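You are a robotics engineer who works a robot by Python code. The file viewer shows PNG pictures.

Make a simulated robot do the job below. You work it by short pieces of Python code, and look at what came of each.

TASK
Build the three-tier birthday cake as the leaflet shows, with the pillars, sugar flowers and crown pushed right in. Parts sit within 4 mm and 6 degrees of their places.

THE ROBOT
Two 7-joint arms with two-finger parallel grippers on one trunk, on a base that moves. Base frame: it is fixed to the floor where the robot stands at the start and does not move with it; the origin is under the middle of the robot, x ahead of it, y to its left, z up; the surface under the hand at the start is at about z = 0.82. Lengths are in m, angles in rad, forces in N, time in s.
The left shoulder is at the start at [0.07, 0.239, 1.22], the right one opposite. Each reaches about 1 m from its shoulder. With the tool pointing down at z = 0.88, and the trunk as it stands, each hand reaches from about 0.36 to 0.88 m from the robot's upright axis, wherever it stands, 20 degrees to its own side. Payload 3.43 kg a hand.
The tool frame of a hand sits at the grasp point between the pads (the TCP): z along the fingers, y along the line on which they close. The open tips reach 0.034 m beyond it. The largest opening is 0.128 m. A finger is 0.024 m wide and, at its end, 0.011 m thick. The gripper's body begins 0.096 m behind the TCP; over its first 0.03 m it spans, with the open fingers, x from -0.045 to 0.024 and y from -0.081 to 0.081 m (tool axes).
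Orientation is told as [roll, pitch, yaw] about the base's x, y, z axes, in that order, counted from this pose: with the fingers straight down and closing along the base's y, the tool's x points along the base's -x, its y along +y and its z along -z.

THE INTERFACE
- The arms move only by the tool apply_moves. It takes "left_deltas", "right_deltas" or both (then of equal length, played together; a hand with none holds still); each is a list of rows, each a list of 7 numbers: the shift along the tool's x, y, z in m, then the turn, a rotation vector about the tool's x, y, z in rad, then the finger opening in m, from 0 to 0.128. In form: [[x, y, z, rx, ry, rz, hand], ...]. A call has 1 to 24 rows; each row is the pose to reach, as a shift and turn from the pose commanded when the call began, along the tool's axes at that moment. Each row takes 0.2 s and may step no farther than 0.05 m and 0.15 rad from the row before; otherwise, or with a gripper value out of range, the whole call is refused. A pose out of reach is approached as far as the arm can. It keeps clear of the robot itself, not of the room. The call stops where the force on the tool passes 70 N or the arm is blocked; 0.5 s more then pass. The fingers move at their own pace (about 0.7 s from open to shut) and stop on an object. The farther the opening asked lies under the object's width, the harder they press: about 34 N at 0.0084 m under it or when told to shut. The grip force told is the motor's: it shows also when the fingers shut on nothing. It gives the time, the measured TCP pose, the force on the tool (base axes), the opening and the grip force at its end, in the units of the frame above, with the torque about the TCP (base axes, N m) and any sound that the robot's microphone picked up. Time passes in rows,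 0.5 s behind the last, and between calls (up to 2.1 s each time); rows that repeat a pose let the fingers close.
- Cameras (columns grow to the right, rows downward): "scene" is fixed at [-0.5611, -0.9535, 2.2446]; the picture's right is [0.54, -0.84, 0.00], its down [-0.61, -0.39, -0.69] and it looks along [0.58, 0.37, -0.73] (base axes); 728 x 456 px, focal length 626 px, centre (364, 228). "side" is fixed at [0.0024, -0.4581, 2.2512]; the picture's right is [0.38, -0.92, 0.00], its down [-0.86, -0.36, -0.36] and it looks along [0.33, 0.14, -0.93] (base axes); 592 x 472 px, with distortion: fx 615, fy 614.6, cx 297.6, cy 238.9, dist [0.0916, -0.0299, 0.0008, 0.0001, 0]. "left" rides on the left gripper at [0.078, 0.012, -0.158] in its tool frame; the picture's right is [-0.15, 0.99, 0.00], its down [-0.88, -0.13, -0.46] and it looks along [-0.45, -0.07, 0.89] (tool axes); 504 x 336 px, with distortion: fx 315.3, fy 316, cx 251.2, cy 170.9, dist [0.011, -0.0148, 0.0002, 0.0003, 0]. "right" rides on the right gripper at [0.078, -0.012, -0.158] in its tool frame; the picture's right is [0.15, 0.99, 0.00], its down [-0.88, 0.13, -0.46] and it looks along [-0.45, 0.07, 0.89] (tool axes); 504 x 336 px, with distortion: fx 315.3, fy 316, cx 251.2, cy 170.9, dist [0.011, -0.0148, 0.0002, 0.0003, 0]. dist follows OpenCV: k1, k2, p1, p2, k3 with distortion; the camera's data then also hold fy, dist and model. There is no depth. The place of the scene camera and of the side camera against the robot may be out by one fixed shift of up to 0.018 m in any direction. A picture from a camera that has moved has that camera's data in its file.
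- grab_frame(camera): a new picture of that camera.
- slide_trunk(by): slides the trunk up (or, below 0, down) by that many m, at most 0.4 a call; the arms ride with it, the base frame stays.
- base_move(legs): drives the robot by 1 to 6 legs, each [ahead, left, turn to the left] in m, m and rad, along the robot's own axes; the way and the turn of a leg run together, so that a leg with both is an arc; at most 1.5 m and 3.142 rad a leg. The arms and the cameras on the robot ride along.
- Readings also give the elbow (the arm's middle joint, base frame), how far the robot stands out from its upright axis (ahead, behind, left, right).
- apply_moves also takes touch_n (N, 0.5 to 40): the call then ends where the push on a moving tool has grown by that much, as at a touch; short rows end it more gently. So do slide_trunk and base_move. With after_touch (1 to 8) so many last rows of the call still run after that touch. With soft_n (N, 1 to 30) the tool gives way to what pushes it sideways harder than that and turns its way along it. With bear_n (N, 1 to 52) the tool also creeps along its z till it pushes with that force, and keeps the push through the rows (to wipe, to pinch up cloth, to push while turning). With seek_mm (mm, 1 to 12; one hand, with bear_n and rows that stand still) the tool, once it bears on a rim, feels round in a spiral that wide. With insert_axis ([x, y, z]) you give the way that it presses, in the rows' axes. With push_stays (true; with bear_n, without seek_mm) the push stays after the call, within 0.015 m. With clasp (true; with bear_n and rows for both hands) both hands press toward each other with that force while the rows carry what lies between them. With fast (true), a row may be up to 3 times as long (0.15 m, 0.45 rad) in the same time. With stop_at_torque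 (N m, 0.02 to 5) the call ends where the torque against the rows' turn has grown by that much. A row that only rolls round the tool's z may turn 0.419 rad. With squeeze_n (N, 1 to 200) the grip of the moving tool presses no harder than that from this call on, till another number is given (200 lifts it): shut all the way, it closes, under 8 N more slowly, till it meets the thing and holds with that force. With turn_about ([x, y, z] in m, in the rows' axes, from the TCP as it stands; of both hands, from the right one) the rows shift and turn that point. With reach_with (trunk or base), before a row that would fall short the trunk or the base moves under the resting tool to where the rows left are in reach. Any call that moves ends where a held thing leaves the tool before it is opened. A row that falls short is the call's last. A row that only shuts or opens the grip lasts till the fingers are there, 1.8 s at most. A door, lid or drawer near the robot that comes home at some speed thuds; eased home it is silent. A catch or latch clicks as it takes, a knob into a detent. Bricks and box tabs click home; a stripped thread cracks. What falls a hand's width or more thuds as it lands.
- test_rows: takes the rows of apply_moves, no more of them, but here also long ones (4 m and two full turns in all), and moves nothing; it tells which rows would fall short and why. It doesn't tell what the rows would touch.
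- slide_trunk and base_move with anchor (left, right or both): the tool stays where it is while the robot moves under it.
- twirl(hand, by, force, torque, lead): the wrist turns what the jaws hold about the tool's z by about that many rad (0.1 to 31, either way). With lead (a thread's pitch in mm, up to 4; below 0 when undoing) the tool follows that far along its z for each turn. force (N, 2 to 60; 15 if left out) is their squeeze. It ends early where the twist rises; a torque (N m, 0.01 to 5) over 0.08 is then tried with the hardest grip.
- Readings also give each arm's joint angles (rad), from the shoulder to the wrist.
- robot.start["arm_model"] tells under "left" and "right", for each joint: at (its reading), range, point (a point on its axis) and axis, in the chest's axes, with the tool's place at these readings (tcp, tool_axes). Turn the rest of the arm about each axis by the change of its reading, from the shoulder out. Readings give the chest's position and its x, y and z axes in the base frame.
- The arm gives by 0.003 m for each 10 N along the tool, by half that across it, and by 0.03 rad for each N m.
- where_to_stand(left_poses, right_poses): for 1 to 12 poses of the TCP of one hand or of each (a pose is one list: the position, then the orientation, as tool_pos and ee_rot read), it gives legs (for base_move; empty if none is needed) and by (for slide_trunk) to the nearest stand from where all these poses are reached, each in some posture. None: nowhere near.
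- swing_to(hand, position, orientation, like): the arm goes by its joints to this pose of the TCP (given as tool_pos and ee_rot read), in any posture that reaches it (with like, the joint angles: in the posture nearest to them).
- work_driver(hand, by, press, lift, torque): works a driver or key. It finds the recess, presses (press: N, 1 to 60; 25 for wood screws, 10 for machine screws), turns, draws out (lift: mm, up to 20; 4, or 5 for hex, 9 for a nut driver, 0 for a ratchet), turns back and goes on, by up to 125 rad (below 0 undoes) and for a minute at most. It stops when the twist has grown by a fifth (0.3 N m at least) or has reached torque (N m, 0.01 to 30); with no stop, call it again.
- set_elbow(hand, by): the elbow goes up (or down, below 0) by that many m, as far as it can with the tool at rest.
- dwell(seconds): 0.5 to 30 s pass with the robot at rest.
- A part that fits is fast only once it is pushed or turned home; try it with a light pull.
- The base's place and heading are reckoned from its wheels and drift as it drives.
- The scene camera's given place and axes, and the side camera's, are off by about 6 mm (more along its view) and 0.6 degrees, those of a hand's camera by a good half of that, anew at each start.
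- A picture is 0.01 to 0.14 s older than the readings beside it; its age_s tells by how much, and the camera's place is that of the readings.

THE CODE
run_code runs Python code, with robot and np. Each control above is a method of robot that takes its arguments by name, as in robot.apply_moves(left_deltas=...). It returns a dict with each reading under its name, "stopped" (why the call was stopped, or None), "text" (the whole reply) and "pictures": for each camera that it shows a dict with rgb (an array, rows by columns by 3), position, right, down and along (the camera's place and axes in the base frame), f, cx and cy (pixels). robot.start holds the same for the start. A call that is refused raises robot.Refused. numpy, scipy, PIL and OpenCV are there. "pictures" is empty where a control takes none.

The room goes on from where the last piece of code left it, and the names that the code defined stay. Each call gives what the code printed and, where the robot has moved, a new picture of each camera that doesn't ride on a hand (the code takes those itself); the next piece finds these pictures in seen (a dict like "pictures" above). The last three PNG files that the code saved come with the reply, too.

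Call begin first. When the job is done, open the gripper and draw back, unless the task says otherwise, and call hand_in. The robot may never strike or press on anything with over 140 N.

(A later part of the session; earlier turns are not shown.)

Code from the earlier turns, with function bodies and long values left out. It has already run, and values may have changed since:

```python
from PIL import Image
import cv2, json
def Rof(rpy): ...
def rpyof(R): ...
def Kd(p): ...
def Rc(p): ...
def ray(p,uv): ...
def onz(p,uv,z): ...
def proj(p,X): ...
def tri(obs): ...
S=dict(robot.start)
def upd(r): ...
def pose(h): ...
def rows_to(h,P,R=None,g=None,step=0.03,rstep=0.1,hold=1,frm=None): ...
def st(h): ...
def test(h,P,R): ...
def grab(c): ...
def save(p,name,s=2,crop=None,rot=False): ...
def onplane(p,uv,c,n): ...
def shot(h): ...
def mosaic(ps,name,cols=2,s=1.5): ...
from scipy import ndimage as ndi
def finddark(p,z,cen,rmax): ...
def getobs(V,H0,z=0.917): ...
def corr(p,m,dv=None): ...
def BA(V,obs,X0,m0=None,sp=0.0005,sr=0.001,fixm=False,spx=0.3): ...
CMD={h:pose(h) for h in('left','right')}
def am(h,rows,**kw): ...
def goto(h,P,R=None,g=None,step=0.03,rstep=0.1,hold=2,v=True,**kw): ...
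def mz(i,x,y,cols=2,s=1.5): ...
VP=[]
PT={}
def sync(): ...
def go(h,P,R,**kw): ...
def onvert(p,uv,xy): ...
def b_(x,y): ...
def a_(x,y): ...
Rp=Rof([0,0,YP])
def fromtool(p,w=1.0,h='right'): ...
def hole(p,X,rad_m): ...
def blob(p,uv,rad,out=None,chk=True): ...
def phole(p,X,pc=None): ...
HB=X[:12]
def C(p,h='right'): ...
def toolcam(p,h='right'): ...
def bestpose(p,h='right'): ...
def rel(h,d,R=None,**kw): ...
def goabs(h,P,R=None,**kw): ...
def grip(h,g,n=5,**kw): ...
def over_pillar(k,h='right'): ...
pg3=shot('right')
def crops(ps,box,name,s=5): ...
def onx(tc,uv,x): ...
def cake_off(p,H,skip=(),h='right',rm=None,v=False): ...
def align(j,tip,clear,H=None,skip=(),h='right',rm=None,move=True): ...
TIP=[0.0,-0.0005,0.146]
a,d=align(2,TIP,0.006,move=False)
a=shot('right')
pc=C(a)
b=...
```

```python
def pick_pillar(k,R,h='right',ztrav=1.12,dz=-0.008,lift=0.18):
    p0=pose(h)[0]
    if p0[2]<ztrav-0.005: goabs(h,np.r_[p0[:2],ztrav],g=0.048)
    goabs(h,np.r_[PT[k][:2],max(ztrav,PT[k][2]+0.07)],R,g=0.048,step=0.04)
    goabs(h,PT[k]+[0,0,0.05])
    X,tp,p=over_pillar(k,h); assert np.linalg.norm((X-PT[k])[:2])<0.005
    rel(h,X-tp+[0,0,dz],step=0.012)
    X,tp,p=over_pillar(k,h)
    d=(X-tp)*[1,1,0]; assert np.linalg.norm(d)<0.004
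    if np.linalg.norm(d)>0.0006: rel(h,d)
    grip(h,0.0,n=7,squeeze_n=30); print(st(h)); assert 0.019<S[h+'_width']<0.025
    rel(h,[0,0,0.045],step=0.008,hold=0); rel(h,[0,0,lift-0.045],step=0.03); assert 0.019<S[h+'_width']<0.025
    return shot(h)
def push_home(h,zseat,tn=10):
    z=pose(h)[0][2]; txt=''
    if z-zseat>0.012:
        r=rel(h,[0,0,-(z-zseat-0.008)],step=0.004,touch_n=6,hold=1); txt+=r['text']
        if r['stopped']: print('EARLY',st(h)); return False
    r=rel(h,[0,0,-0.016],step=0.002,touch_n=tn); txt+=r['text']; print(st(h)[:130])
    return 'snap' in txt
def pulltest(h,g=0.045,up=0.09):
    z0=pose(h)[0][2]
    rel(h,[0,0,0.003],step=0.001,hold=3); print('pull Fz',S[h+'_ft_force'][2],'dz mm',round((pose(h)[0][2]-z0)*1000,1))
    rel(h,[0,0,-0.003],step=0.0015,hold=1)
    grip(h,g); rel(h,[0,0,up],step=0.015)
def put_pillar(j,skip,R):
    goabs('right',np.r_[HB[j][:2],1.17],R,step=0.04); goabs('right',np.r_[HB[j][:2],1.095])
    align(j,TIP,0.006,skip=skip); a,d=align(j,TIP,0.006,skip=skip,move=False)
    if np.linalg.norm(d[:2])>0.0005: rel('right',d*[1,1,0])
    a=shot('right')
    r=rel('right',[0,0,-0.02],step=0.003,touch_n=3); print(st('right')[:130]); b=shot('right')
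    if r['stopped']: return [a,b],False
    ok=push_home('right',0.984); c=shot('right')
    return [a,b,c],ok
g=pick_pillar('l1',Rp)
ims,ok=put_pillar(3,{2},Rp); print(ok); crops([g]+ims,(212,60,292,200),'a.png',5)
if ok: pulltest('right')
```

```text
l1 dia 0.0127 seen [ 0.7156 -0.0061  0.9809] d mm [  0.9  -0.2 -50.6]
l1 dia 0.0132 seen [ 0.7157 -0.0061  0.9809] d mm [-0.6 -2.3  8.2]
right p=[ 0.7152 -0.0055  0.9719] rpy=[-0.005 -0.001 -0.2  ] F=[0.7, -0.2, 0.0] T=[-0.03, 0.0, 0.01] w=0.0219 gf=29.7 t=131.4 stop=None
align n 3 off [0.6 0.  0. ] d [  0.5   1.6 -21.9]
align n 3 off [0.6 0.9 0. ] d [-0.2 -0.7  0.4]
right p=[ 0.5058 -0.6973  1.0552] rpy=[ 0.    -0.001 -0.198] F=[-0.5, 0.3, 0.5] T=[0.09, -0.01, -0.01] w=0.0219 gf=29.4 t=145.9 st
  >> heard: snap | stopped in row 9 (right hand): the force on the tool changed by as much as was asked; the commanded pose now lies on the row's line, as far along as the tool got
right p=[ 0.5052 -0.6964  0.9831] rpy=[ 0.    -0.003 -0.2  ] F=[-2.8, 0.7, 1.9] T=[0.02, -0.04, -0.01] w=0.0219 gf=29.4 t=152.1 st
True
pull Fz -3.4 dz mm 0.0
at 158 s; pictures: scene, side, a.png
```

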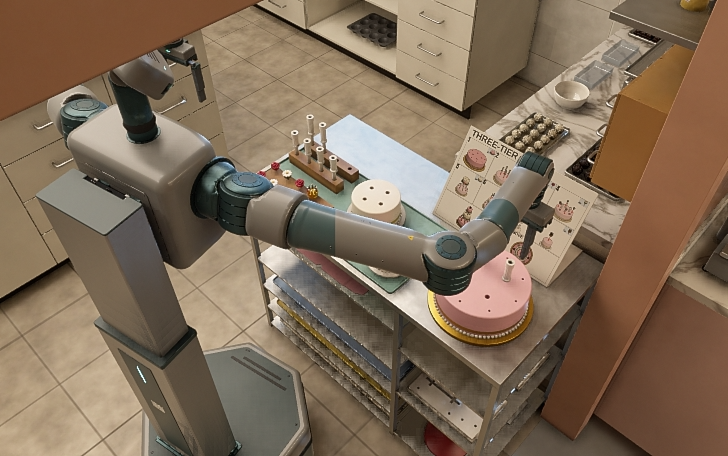

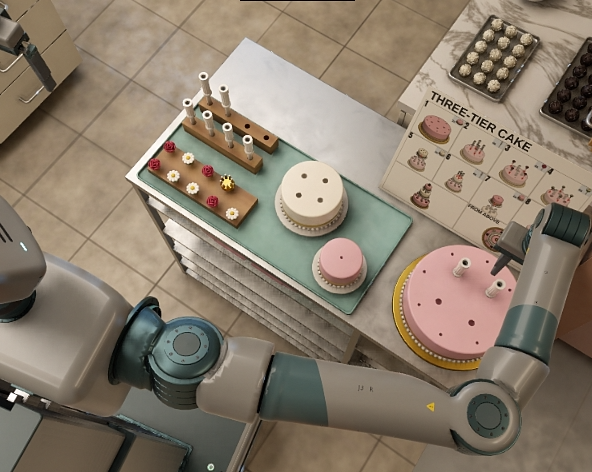

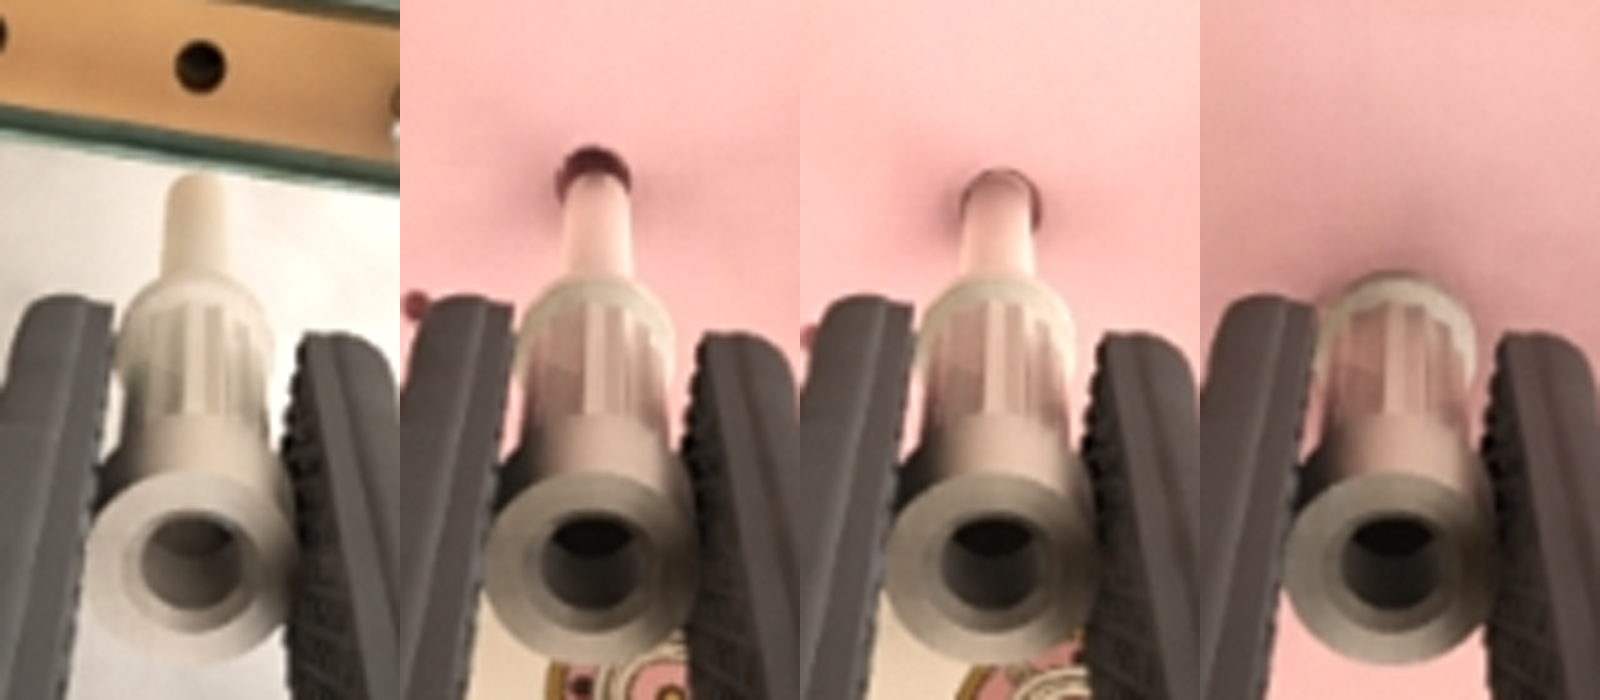

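```python
def top_in_hand(p,dz=-0.008,h='right'):
    tc=toolcam(p,h); b,s=phole(p,np.array([0,0,dz]),tc); return onz(tc,b[0],dz)
print(top_in_hand(pg3),top_in_hand(g))
for k,j,skip in(('l2',1,{2,3}),('l3',0,{1,2,3})):
    g=pick_pillar(k,Rp); t=top_in_hand(g); print('top',t)
    TIP=[np.clip(t[0]*0.8,-0.002,0.002),-0.0006,0.146]
    ims,ok=put_pillar(j,skip,Rp); print(ok); crops([g]+ims,(212,60,292,200),k+'.png',4)
    if not ok: break
    pulltest('right')
```

```text
[ 0.0002 -0.0002 -0.008 ] [-0.0021  0.0002 -0.008 ]
l2 dia 0.0131 seen [0.7277 0.0528 0.9817] d mm [  1.7   0.6 -49.8]
l2 dia 0.0128 seen [0.7278 0.0518 0.9817] d mm [-0.1 -0.5  5.4]
right p=[0.7281 0.0522 0.9763] rpy=[-0.005  0.001 -0.198] F=[-0.3, 0.0, 0.9] T=[0.0, -0.01, 0.04] w=0.0218 gf=29.5 t=171.0 stop=None
top [ 0.001 -0.    -0.008]
align n 6 off [ 0.6 -0.3  0. ] d [  1.2   2.3 -22.5]
align n 6 off [ 1.  -0.2  0. ] d [-0.1 -0.6  1.6]
right p=[ 0.4457 -0.5975  1.0513] rpy=[-0.003  0.006 -0.197] F=[-1.0, -1.1, -0.3] T=[0.03, 0.08, -0.01] w=0.0218 gf=29.7 t=184.8 s
  >> heard: snap | stopped in row 7 (right hand): the force on the tool changed by as much as was asked; the commanded pose now lies on the row's line, as far along as the tool got
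right p=[ 0.4431 -0.5991  0.987 ] rpy=[-0.001  0.    -0.199] F=[-2.6, -0.8, 0.5] T=[0.03, -0.04, -0.02] w=0.0218 gf=29.0 t=190.3 s
True
pull Fz -4.1 dz mm 0.0
l3 dia 0.013 seen [0.7398 0.1116 0.9818] d mm [  0.5   1.5 -50.6]
l3 dia 0.0132 seen [0.74   0.1116 0.9818] d mm [-0.4 -1.   8.4]
right p=[0.7385 0.1122 0.9737] rpy=[ 0.     0.002 -0.199] F=[1.0, 0.4, 1.5] T=[0.06, -0.05, -0.04] w=0.0219 gf=29.9 t=212.5 stop=None
top [-0.0008  0.0002 -0.008 ]
align n 5 off [ 0.7 -0.9  0. ] d [  0.5   0.4 -22.6]
align n 5 off [-0.1  0.   0. ] d [-0.8 -0.4 -0.1]
right p=[ 0.4248 -0.678   1.056 ] rpy=[ 0.     0.004 -0.199] F=[-0.3, 0.4, 0.4] T=[-0.01, -0.01, 0.0] w=0.0219 gf=29.7 t=228.3 sto
  >> heard: snap | stopped in row 7 (right hand): the force on the tool changed by as much as was asked; the commanded pose now lies on the row's line, as far along as the tool got
right p=[ 0.4253 -0.6787  0.9845] rpy=[-0.001  0.004 -0.2  ] F=[-3.5, 1.4, -0.2] T=[0.01, -0.03, 0.03] w=0.0219 gf=29.9 t=234.2 st
True
pull Fz -5.5 dz mm 0.0
at 240 s; pictures: scene, side, l2.png, l3.png
```

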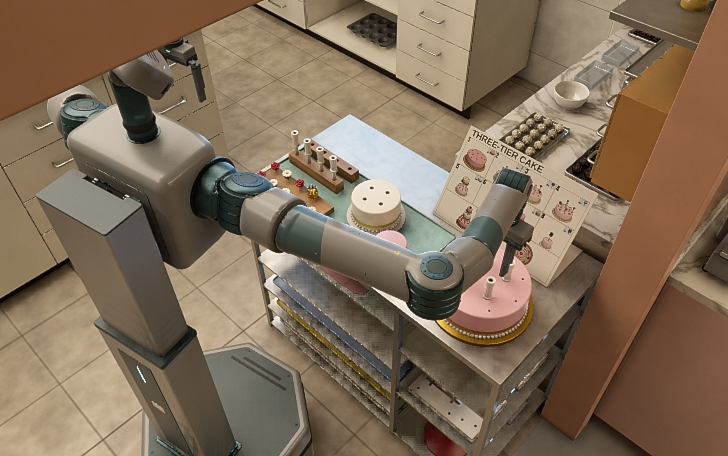

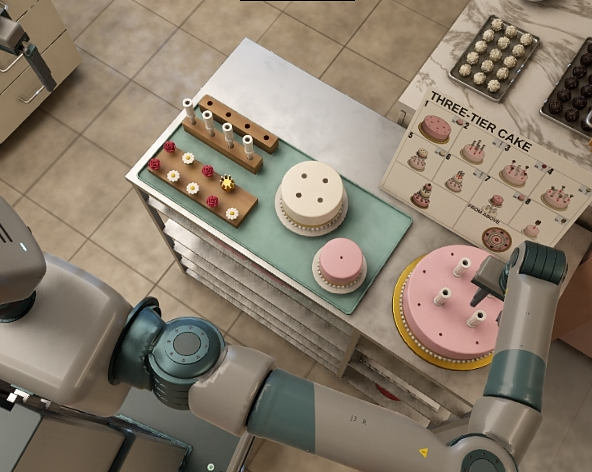

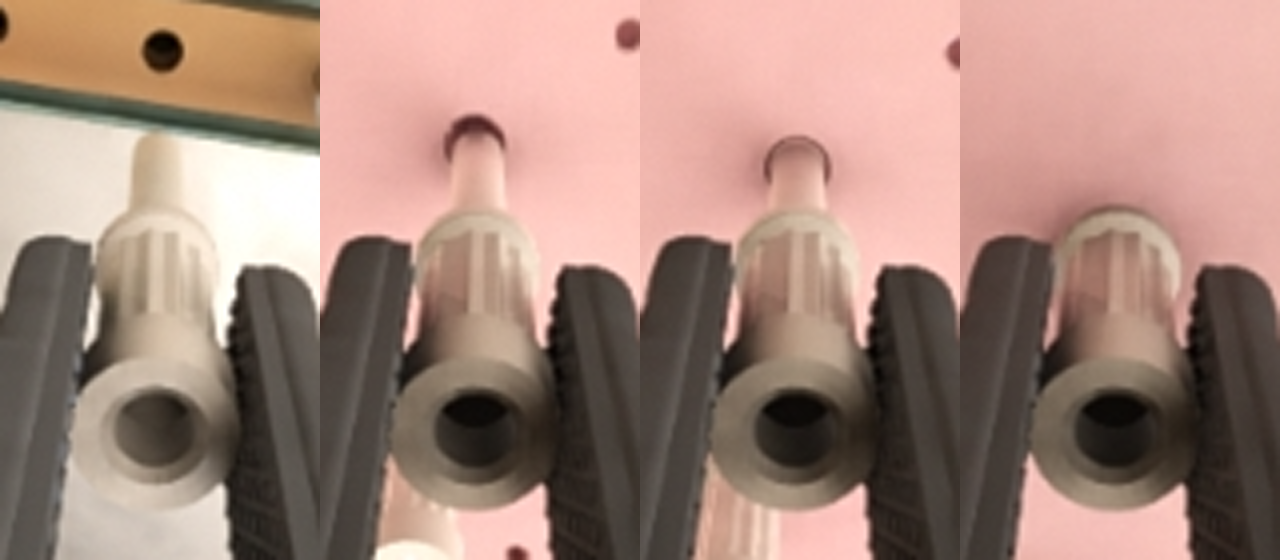

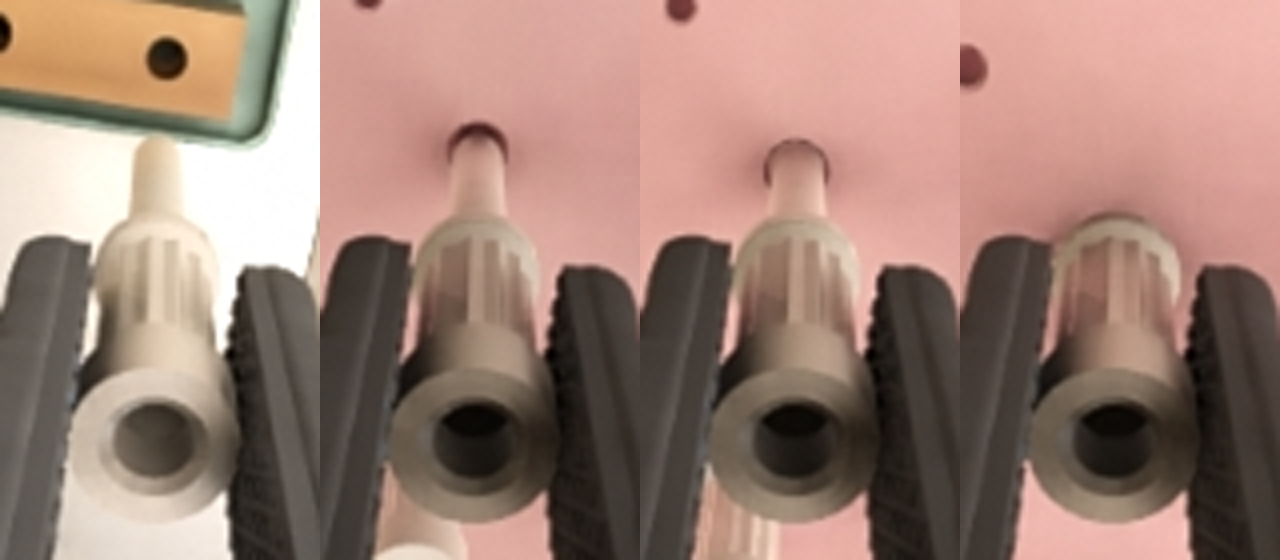

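```python
goabs('right',CMD['right'][0]+[0,0,0.05],g=0.128)
VF=[]
for P in ([0.58,-0.02,1.04],[0.60,0.10,1.02],[0.52,0.10,0.99],[0.49,-0.02,0.99]):
    if not VF: goabs('right',[0.58,-0.02,1.12],Rp,step=0.04)
    goabs('right',P,Rp,hold=3); VF.append(shot('right'))
mosaic(VF,'m.png')
def seg(p,X,kind,pc=None,rad=0.022):
    if pc is None: pc=C(p)
    uv=proj(pc,X); s=315/((X-pc['position'])@pc['along']); r=int(rad*s*1.15)+2; x0,y0=int(uv[0])-r,int(uv[1])-r
    if x0<0 or y0<0 or x0+2*r>504 or y0+2*r>336: return None
    im=cv2.resize(p['rgb'][y0:y0+2*r,x0:x0+2*r],None,fx=4,fy=4,interpolation=cv2.INTER_CUBIC).astype(float); R_,G_,B_=im.transpose(2,0,1)
    m={'r':(G_<0.5*R_)&(B_>0.85*G_)&(R_>50),'d':(B_<0.42*G_)&(R_>G_)&(G_>120)}[kind]
    m=ndi.binary_fill_holes(ndi.binary_closing(ndi.binary_opening(m,iterations=2),iterations=4)); lab,n=ndi.label(m)
    if n==0: return None
    k=1+np.argmax(ndi.sum(m,lab,range(1,n+1))); mm=(lab==k).astype(np.uint8)
    hull=cv2.convexHull(cv2.findContours(mm,cv2.RETR_EXTERNAL,cv2.CHAIN_APPROX_NONE)[0][0]); M=cv2.moments(hull)
    return np.array([x0+(M['m10']/M['m00']+.5)/4-.5,y0+(M['m01']/M['m00']+.5)/4-.5]),2*np.sqrt(M['m00']/np.pi)/4/s
for k in ['rA','rB','rC','rD','dA','dB','dC','dD']:
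    o=[]
    for p in VF+VP[:3]:
        b=seg(p,PT[k],k[0],rad=0.02 if k[0]=='r' else 0.01)
        if b and (0.024<b[1]<0.036 if k[0]=='r' else 0.007<b[1]<0.013): o.append((C(p),b[0]))
    X,e=tri(o); print(k,X,e,np.round((X-PT[k])*1000,1)); PT[k]=X
```

```text
rA [ 0.4874 -0.0171  0.8712] [0.2, 0.5, 0.6] [ 0.2  0.1 -0.8]
rB [0.523  0.1592 0.8709] [0.3, 0.5, 0.5, 0.5] [ 0.3  0.9 -1.6]
rC [0.558  0.0298 0.8708] [0.2, 0.7, 0.2, 0.7, 0.3, 0.5, 0.7] [ 0.8  0.9 -3.5]
rD [0.5817 0.1477 0.8705] [0.3, 0.5, 0.3, 0.3, 0.5] [ 1.1  2.5 -5.1]
dA [ 0.4756 -0.076   0.8769] [0.2, 0.5, 0.6] [-0.  -0.5  2.7]
dB [0.4991 0.0413 0.8768] [0.3, 0.7, 0.5, 0.5] [-0.5 -0.4  0.5]
dC [0.5108 0.1    0.8775] [0.3, 0.6, 0.4, 0.6] [-0.5  1.1 -1.4]
dD [0.5699 0.0881 0.8765] [0.4, 0.7, 0.3, 0.4, 0.5, 0.5] [ 0.4  0.3 -0.8]
at 256 s; pictures: scene, side, m.png
```

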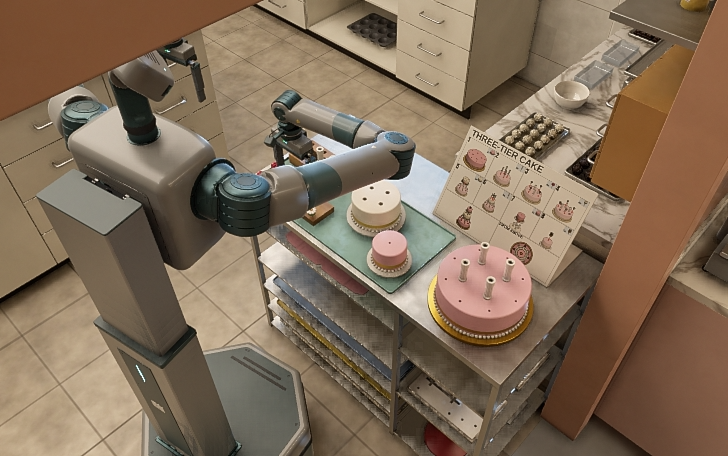

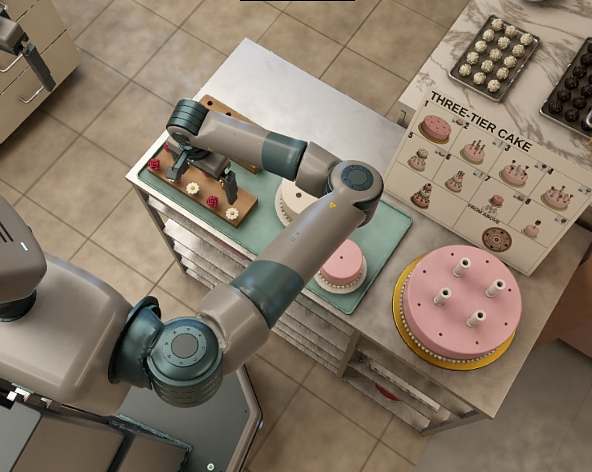

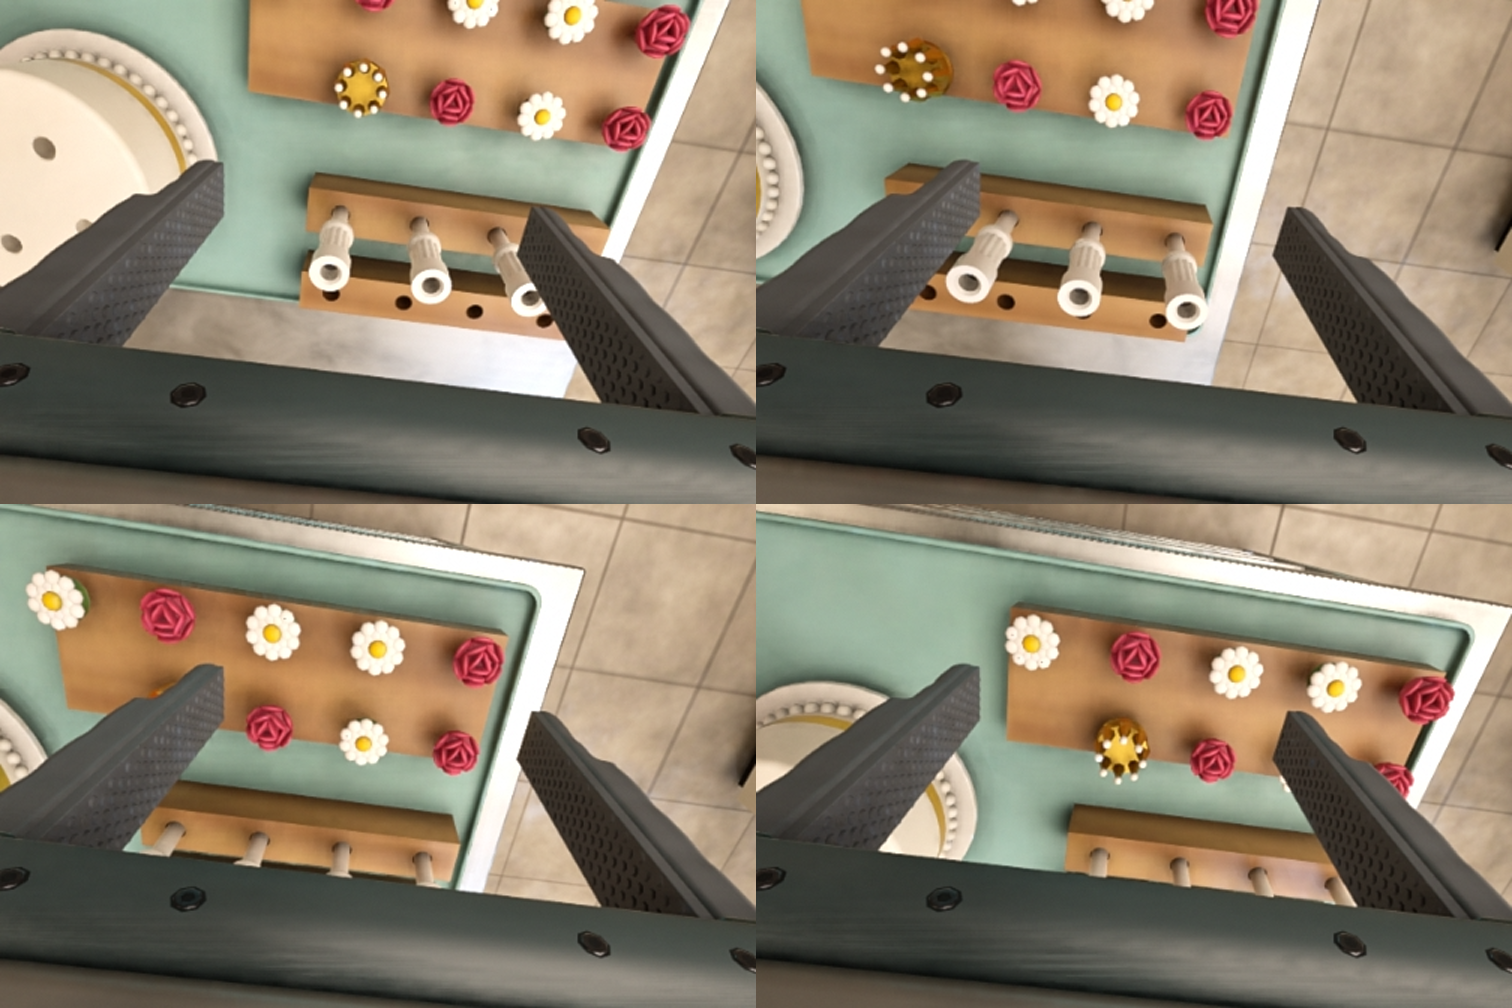

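```python
SPOT=np.array([0.55,0.17,1.04]); ey=np.array([0.199,0.98,0])
RL=Rof([0,-1.2,-1.77]); PLo=SPOT+0.17*ey; PLo[2]=1.04
print(test('left',PLo,RL))
def see_flower(k,h='right'):
    p=shot(h); pc=C(p,h); b=seg(p,PT[k],k[0],pc,rad=0.02 if k[0]=='r' else 0.01); X=onz(pc,b[0],PT[k][2]); tp,_=bestpose(p,h)
    print(k,'dia',round(b[1],4),'seen-model',np.round((X-PT[k])*1000,1),'d mm',np.round((X-tp)*1000,1)); return X,tp,p
k='rA'
goabs('right',np.r_[PT[k][:2],0.94],Rp,g=0.044)
X,tp,p0=see_flower(k); rel('right',np.r_[(X-tp)[:2],0.896-tp[2]],step=0.01)
X,tp,p=see_flower(k); save(p,'a.png',3); print(st('right'))
```

```text
every row is in reach
rA dia 0.0293 seen-model [-0.1 -0.6  0. ] d mm [ -0.7   0.  -70. ]
rA dia 0.0292 seen-model [-0.5 -0.5  0. ] d mm [ -0.1  -0.2 -24.6]
right p=[ 0.4867 -0.0184  0.896 ] rpy=[ 0.001 -0.003 -0.198] F=[-0.8, -0.7, -0.4] T=[-0.01, -0.01, -0.01] w=0.0435 gf=0.2 t=259.8 stop=None
at 260 s; pictures: scene, side, a.png
```

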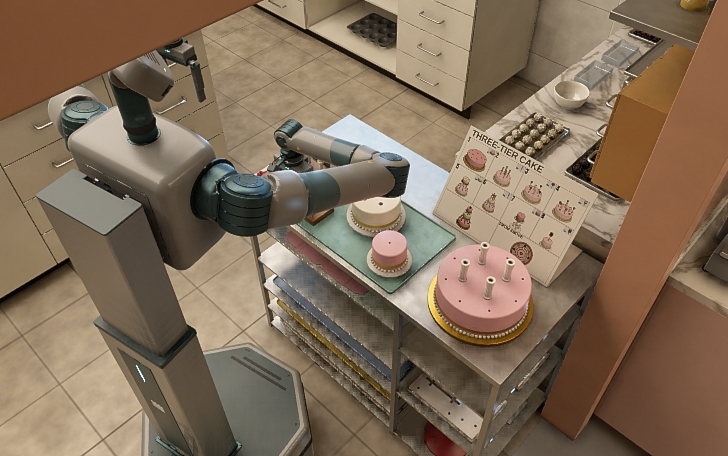

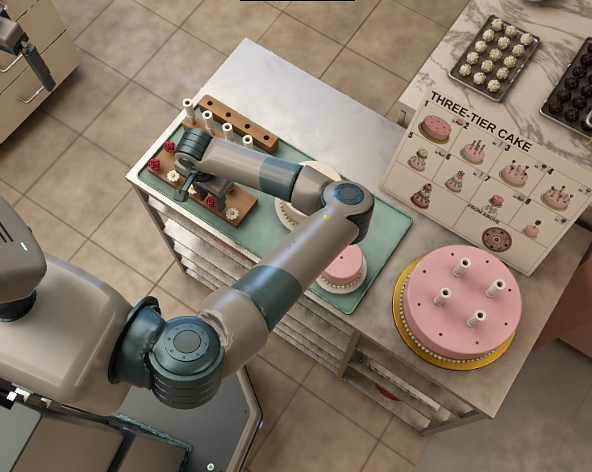

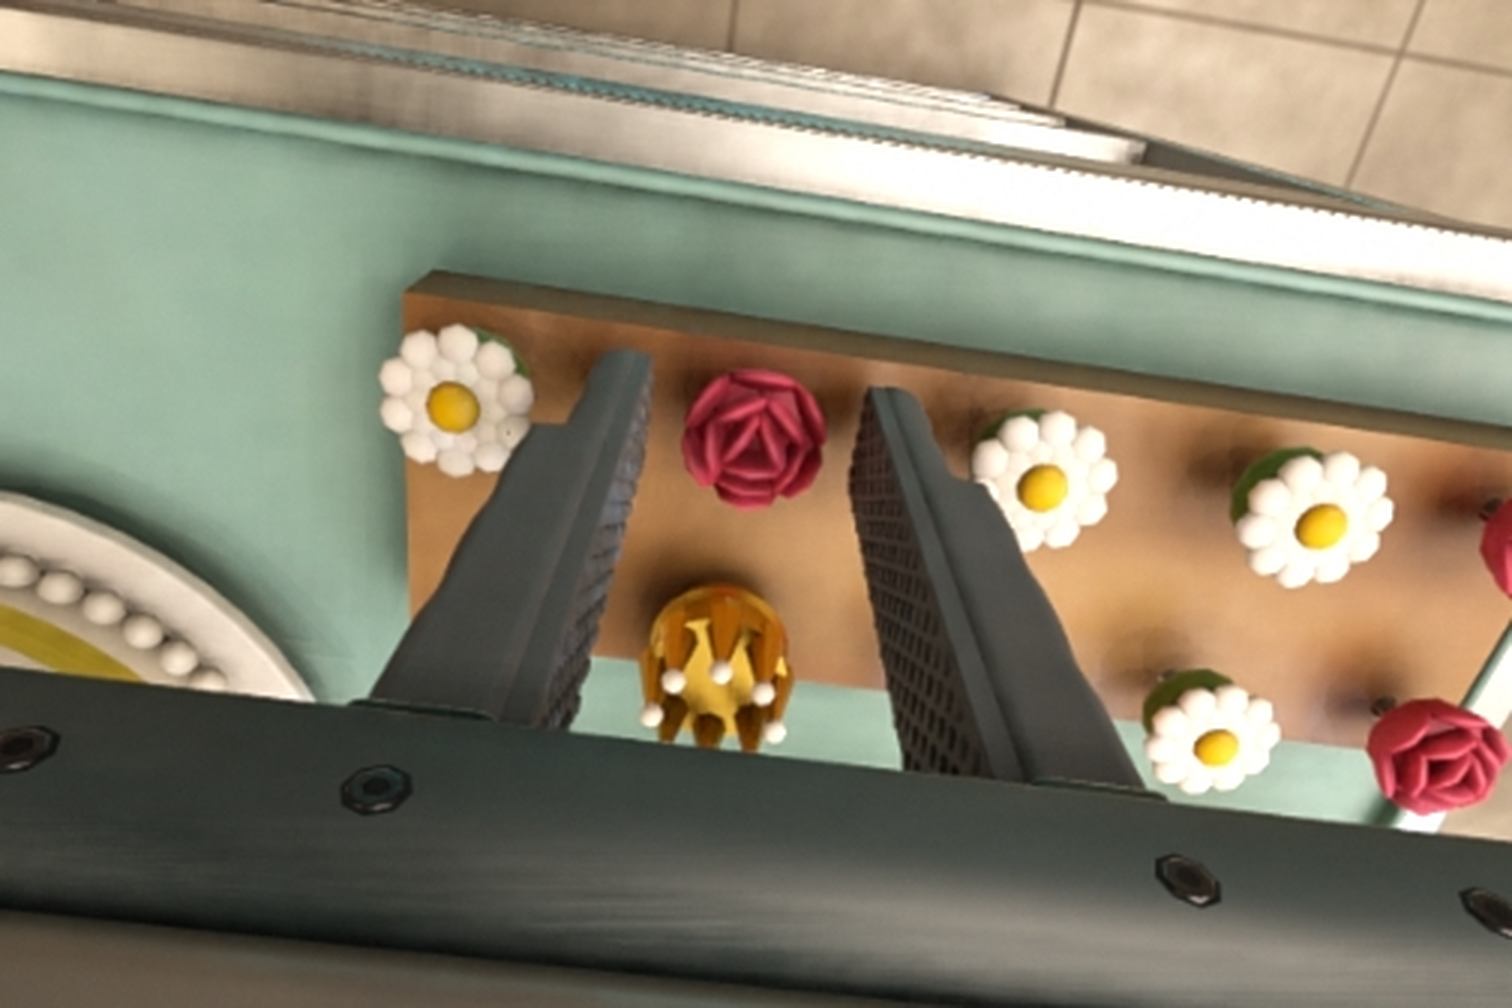

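```python
rel('right',[0,0,-0.002]); f0=shot('right')
grip('right',0.0,n=8,squeeze_n=15); print(st('right')); f1=shot('right')
rel('right',[0,0,0.035],step=0.006,hold=0); rel('right',[0,0,0.06],step=0.02); f2=shot('right'); print(st('right'))
go('left',PLo+[0,0.02,0.03],RL); goabs('left',PLo,RL)
goabs('right',[0.50,0.05,1.05]); goabs('right',SPOT); print(st('right')); f3=shot('right')
lo=shot('left'); save(lo,'a.png',3,None,True)
crops([f0,f1,f2,f3],(212,100,292,200),'b.png',5)
```

```text
right p=[ 0.4872 -0.0176  0.8944] rpy=[-0.005  0.    -0.201] F=[-0.4, 0.1, -0.1] T=[-0.01, 0.02, -0.04] w=0.029 gf=13.0 t=263.1 stop=None
right p=[ 0.4877 -0.0179  0.9893] rpy=[-0.005  0.    -0.201] F=[0.3, -0.8, -0.9] T=[0.01, 0.04, -0.02] w=0.029 gf=13.3 t=265.8 stop=None
left p=[0.5853 0.357  1.069 ] rpy=[-0.009 -1.205 -1.758] F=[0.1, -0.3, 0.3] T=[0.02, 0.0, 0.0] w=0.1279 gf=0.0 t=271.4 stop=None err mm [ 1.5  0.4 -1. ]
right p=[0.5507 0.1705 1.0406] rpy=[-0.005  0.    -0.201] F=[0.8, 0.2, 0.6] T=[0.02, -0.01, -0.02] w=0.029 gf=12.9 t=276.7 stop=None
at 277 s; pictures: scene, side, a.png, b.png
```

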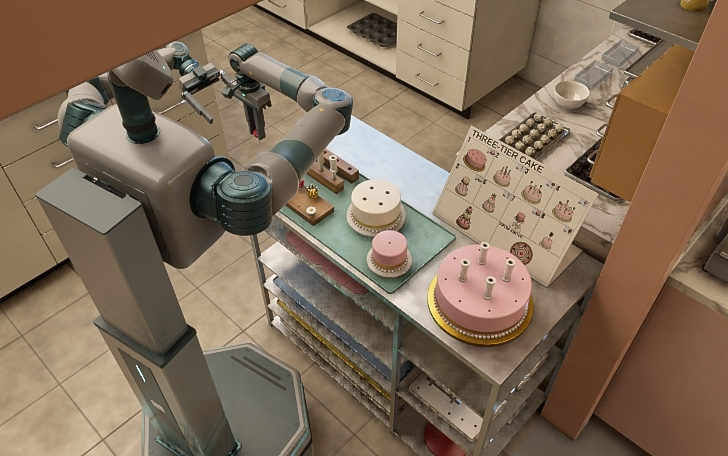

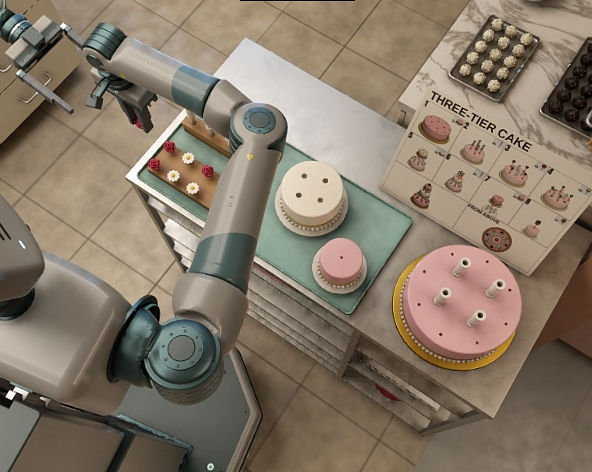

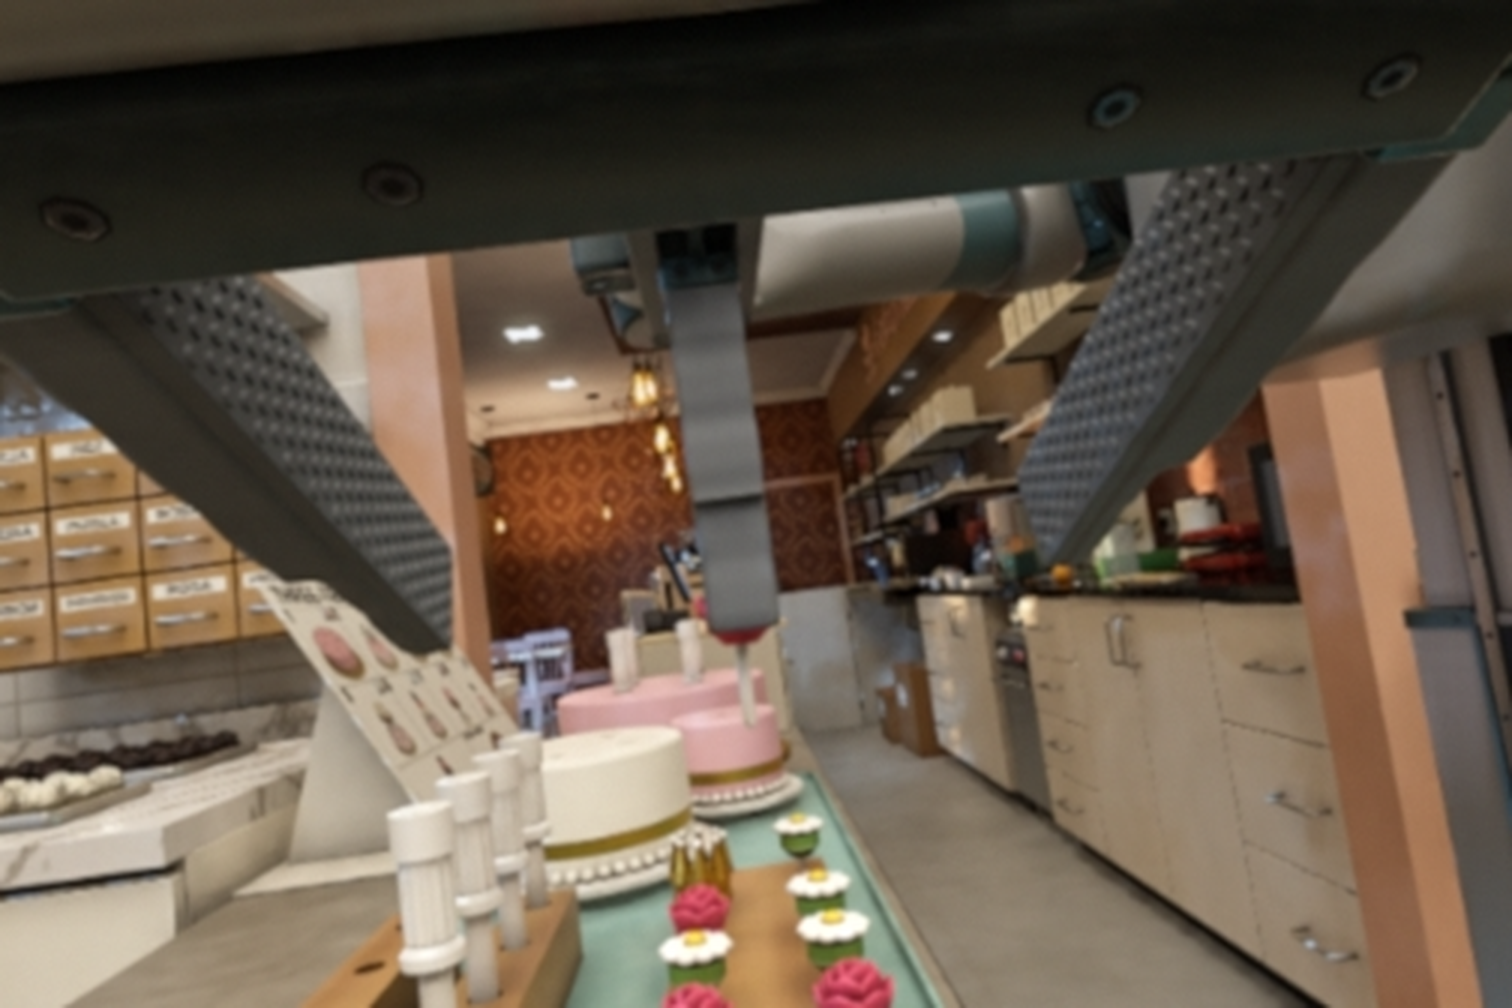

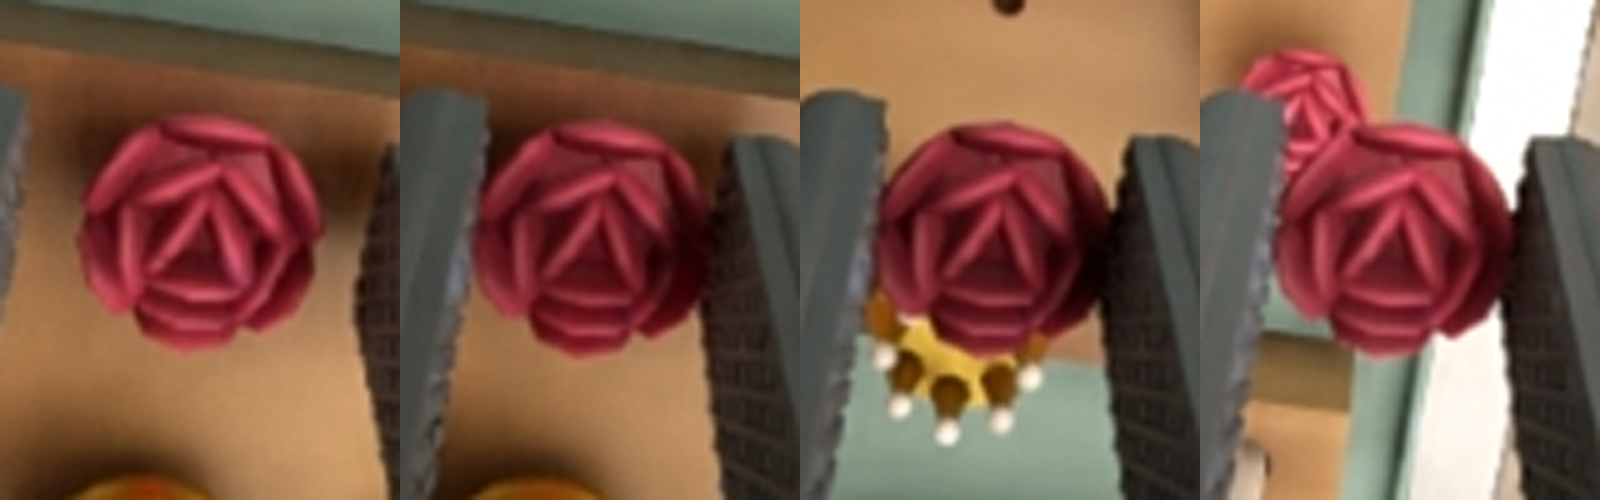

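```python
def rect(pl,tp,R,y=0.0,xr=(-0.025,0.025),zr=(-0.01,0.085),res=0.000125):
    xs=np.arange(xr[0],xr[1],res); zs=np.arange(zr[0],zr[1],res); XX,ZZ=np.meshgrid(xs,zs)
    P=np.c_[XX.ravel(),np.full(XX.size,y),ZZ.ravel()]@R.T+tp; uv=proj(pl,P).reshape(XX.shape+(2,)).astype(np.float32)
    return cv2.remap(pl['rgb'],uv[...,0],uv[...,1],cv2.INTER_CUBIC),xs,zs
def inspect(lo,f,name='a.png',zr=(-0.01,0.085),w=None):
    tp,R=bestpose(f); w=S['right_width'] if w is None else w
    imf,xs,zs=rect(lo,tp,R,w/2+0.008,zr=zr); im,_,_=rect(lo,tp,R,0,zr=zr)
    out=[]
    for I in (imf,im):
        I=I.copy()
        for x in(-0.012,0,0.012): I[::6,np.abs(xs-x).argmin()]=(0,255,0)
        for z in np.arange(0,zr[1],0.01): I[np.abs(zs-z).argmin(),::6]=(0,255,255)
        I[np.abs(zs-0.034).argmin(),::3]=(255,255,0)
        out.append(I)
    Image.fromarray(np.hstack(out)).save(name)
inspect(lo,f3)
tc=toolcam(f2); b=seg(f2,np.array([0,0,0.0235]),'r',tc,rad=0.02); print(onz(tc,b[0],0.0235),b[1])
# rack hole relative to the tool when gripped
bb=blob(f2,(253.5,99.5),3.2); Xh=onz(C(f2),bb[0],0.848); tp1,R1=bestpose(f1); print(Xh,R1.T@(Xh-tp1),bb)
```

```text
[-0.0005 -0.0009  0.0235] 0.028003994005636267
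[ 0.4887 -0.0166  0.848 ] [-0.0011  0.0008  0.0461] (array([253.2869,  99.4682]), 6.545921325683594)
at 277 s; pictures: a.png
```

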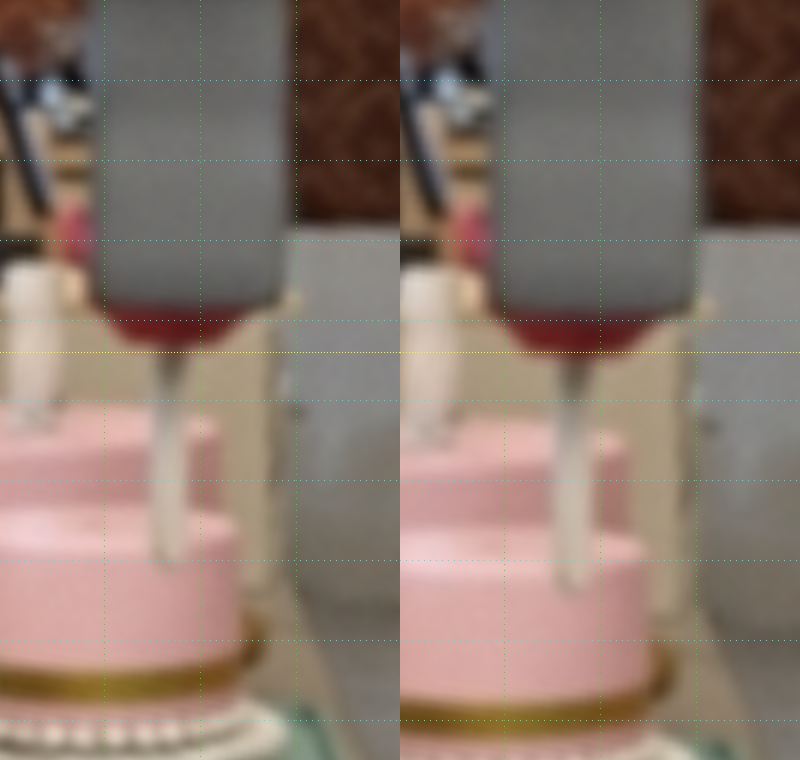

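```python
FILLED={0,1,2,3}
def approach_flower(j,tip,R):
    goabs('right',np.r_[pose('right')[0][:2],1.11])
    goabs('right',np.r_[HB[j][:2],1.11],R,step=0.04,rstep=0.12)
    goabs('right',np.r_[HB[j][:2],1.05])
    p=shot('right'); off,n=cake_off(p,HB,FILLED,v=True); tp,Rr=bestpose(p)
    d=HB[j]+off+[0,0,0.008]-(tp+Rr@np.array(tip)); rel('right',d,step=0.01)
    for it in range(3):
        q=shot('right'); o2,n2=cake_off(q,HB,FILLED|{j}); tp,Rr=bestpose(q)
        o=o2 if n2 else off*0.6
        d=HB[j]+o+[0,0,0.005]-(tp+Rr@np.array(tip)); print('n',n2,'off',np.round(o*1000,1),'d',np.round(d*1000,1))
        if it>0 and np.linalg.norm(d[:2])<0.0008: break
        rel('right',d*[0.9,0.9,1])
    return p,q
TIPF=[-0.0013,-0.0002,0.0695]
p,q=approach_flower(8,TIPF,Rp)
r=rel('right',[0,0,-0.013],step=0.0015,touch_n=2); print(st('right')[:130])
q2=shot('right'); mosaic([p,q,q2],'m.png')
```

```text
7 [-0.4 -0.   0. ]
8 [-0.2 -0.   0. ]
9 [-0.4 -0.2  0. ]
n 2 off [ 0.3 -0.3  0. ] d [ 0.7  0.1 -3. ]
n 2 off [ 0.2 -0.4  0. ] d [-0.1 -0.3 -0.1]
right p=[ 0.572  -0.6704  0.9833] rpy=[ 0.     0.003 -0.199] F=[-1.4, -0.9, -0.3] T=[-0.05, 0.07, 0.0] w=0.029 gf=13.2 t=290.0 sto
at 290 s; pictures: scene, side, m.png
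```

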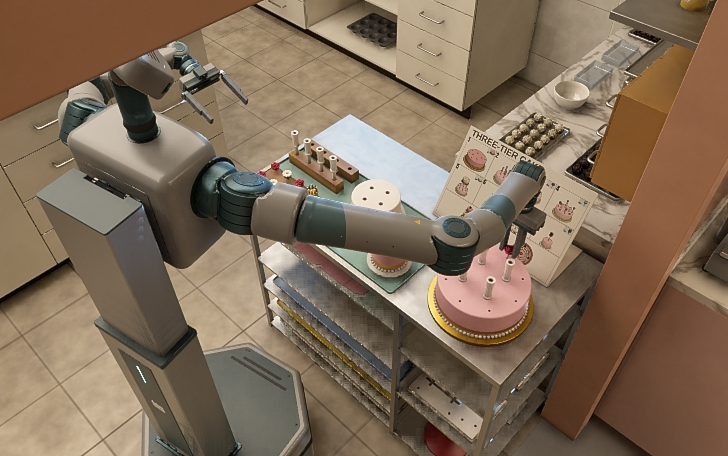

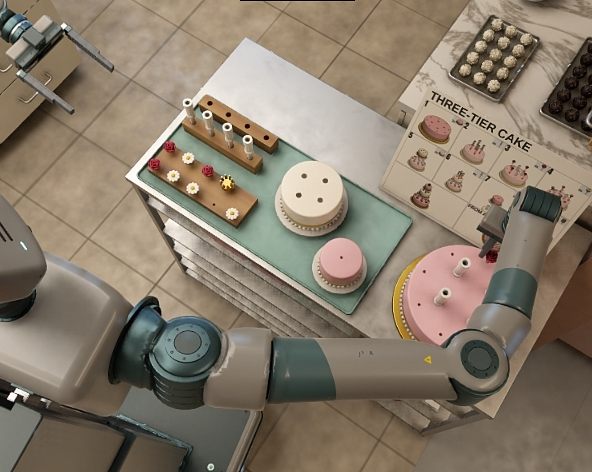

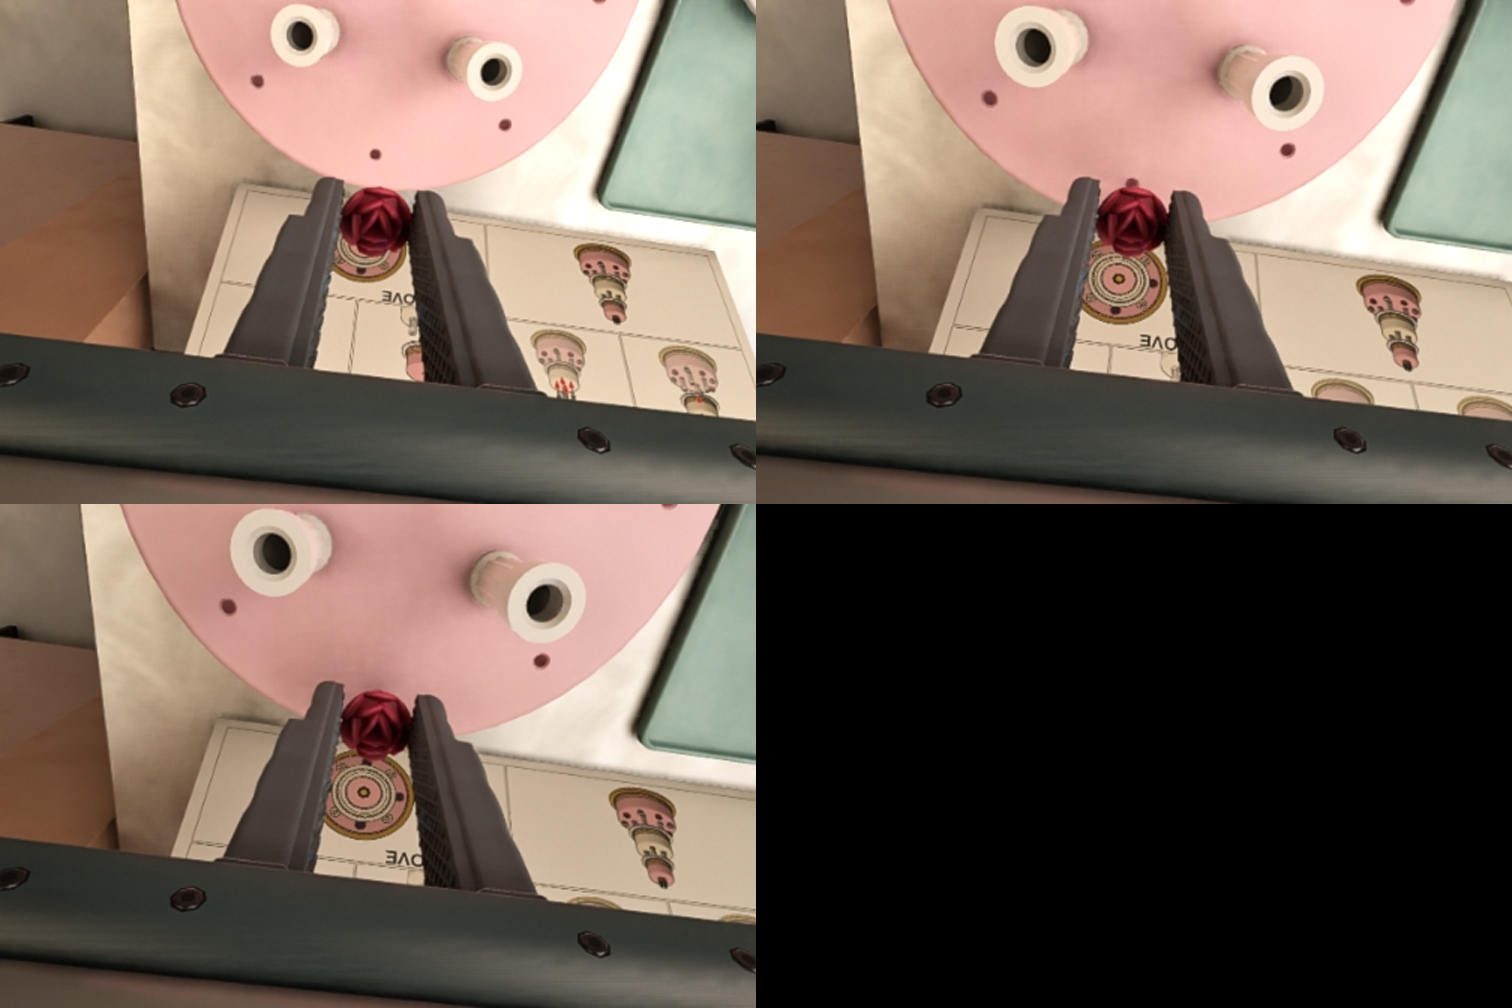

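```python
ok=push_home('right',0.962,tn=7); print(ok)
q3=shot('right')
if ok:
    pulltest('right',g=0.044,up=0.07); FILLED.add(8)
a=shot('right'); mosaic([q3,a],'m.png')
```

```text
>> heard: snap | stopped in row 9 (right hand): the force on the tool changed by as much as was asked; the commanded pose now lies on the row's line, as far along as the tool got
right p=[ 0.5739 -0.6694  0.9611] rpy=[ 0.     0.    -0.198] F=[0.3, -0.3, 0.2] T=[-0.07, 0.0, 0.01] w=0.029 gf=12.7 t=293.6 stop=
True
  >> heard: pop
pull Fz -0.4 dz mm 2.2
  >> heard: snap
at 299 s; pictures: scene, side, m.png
```

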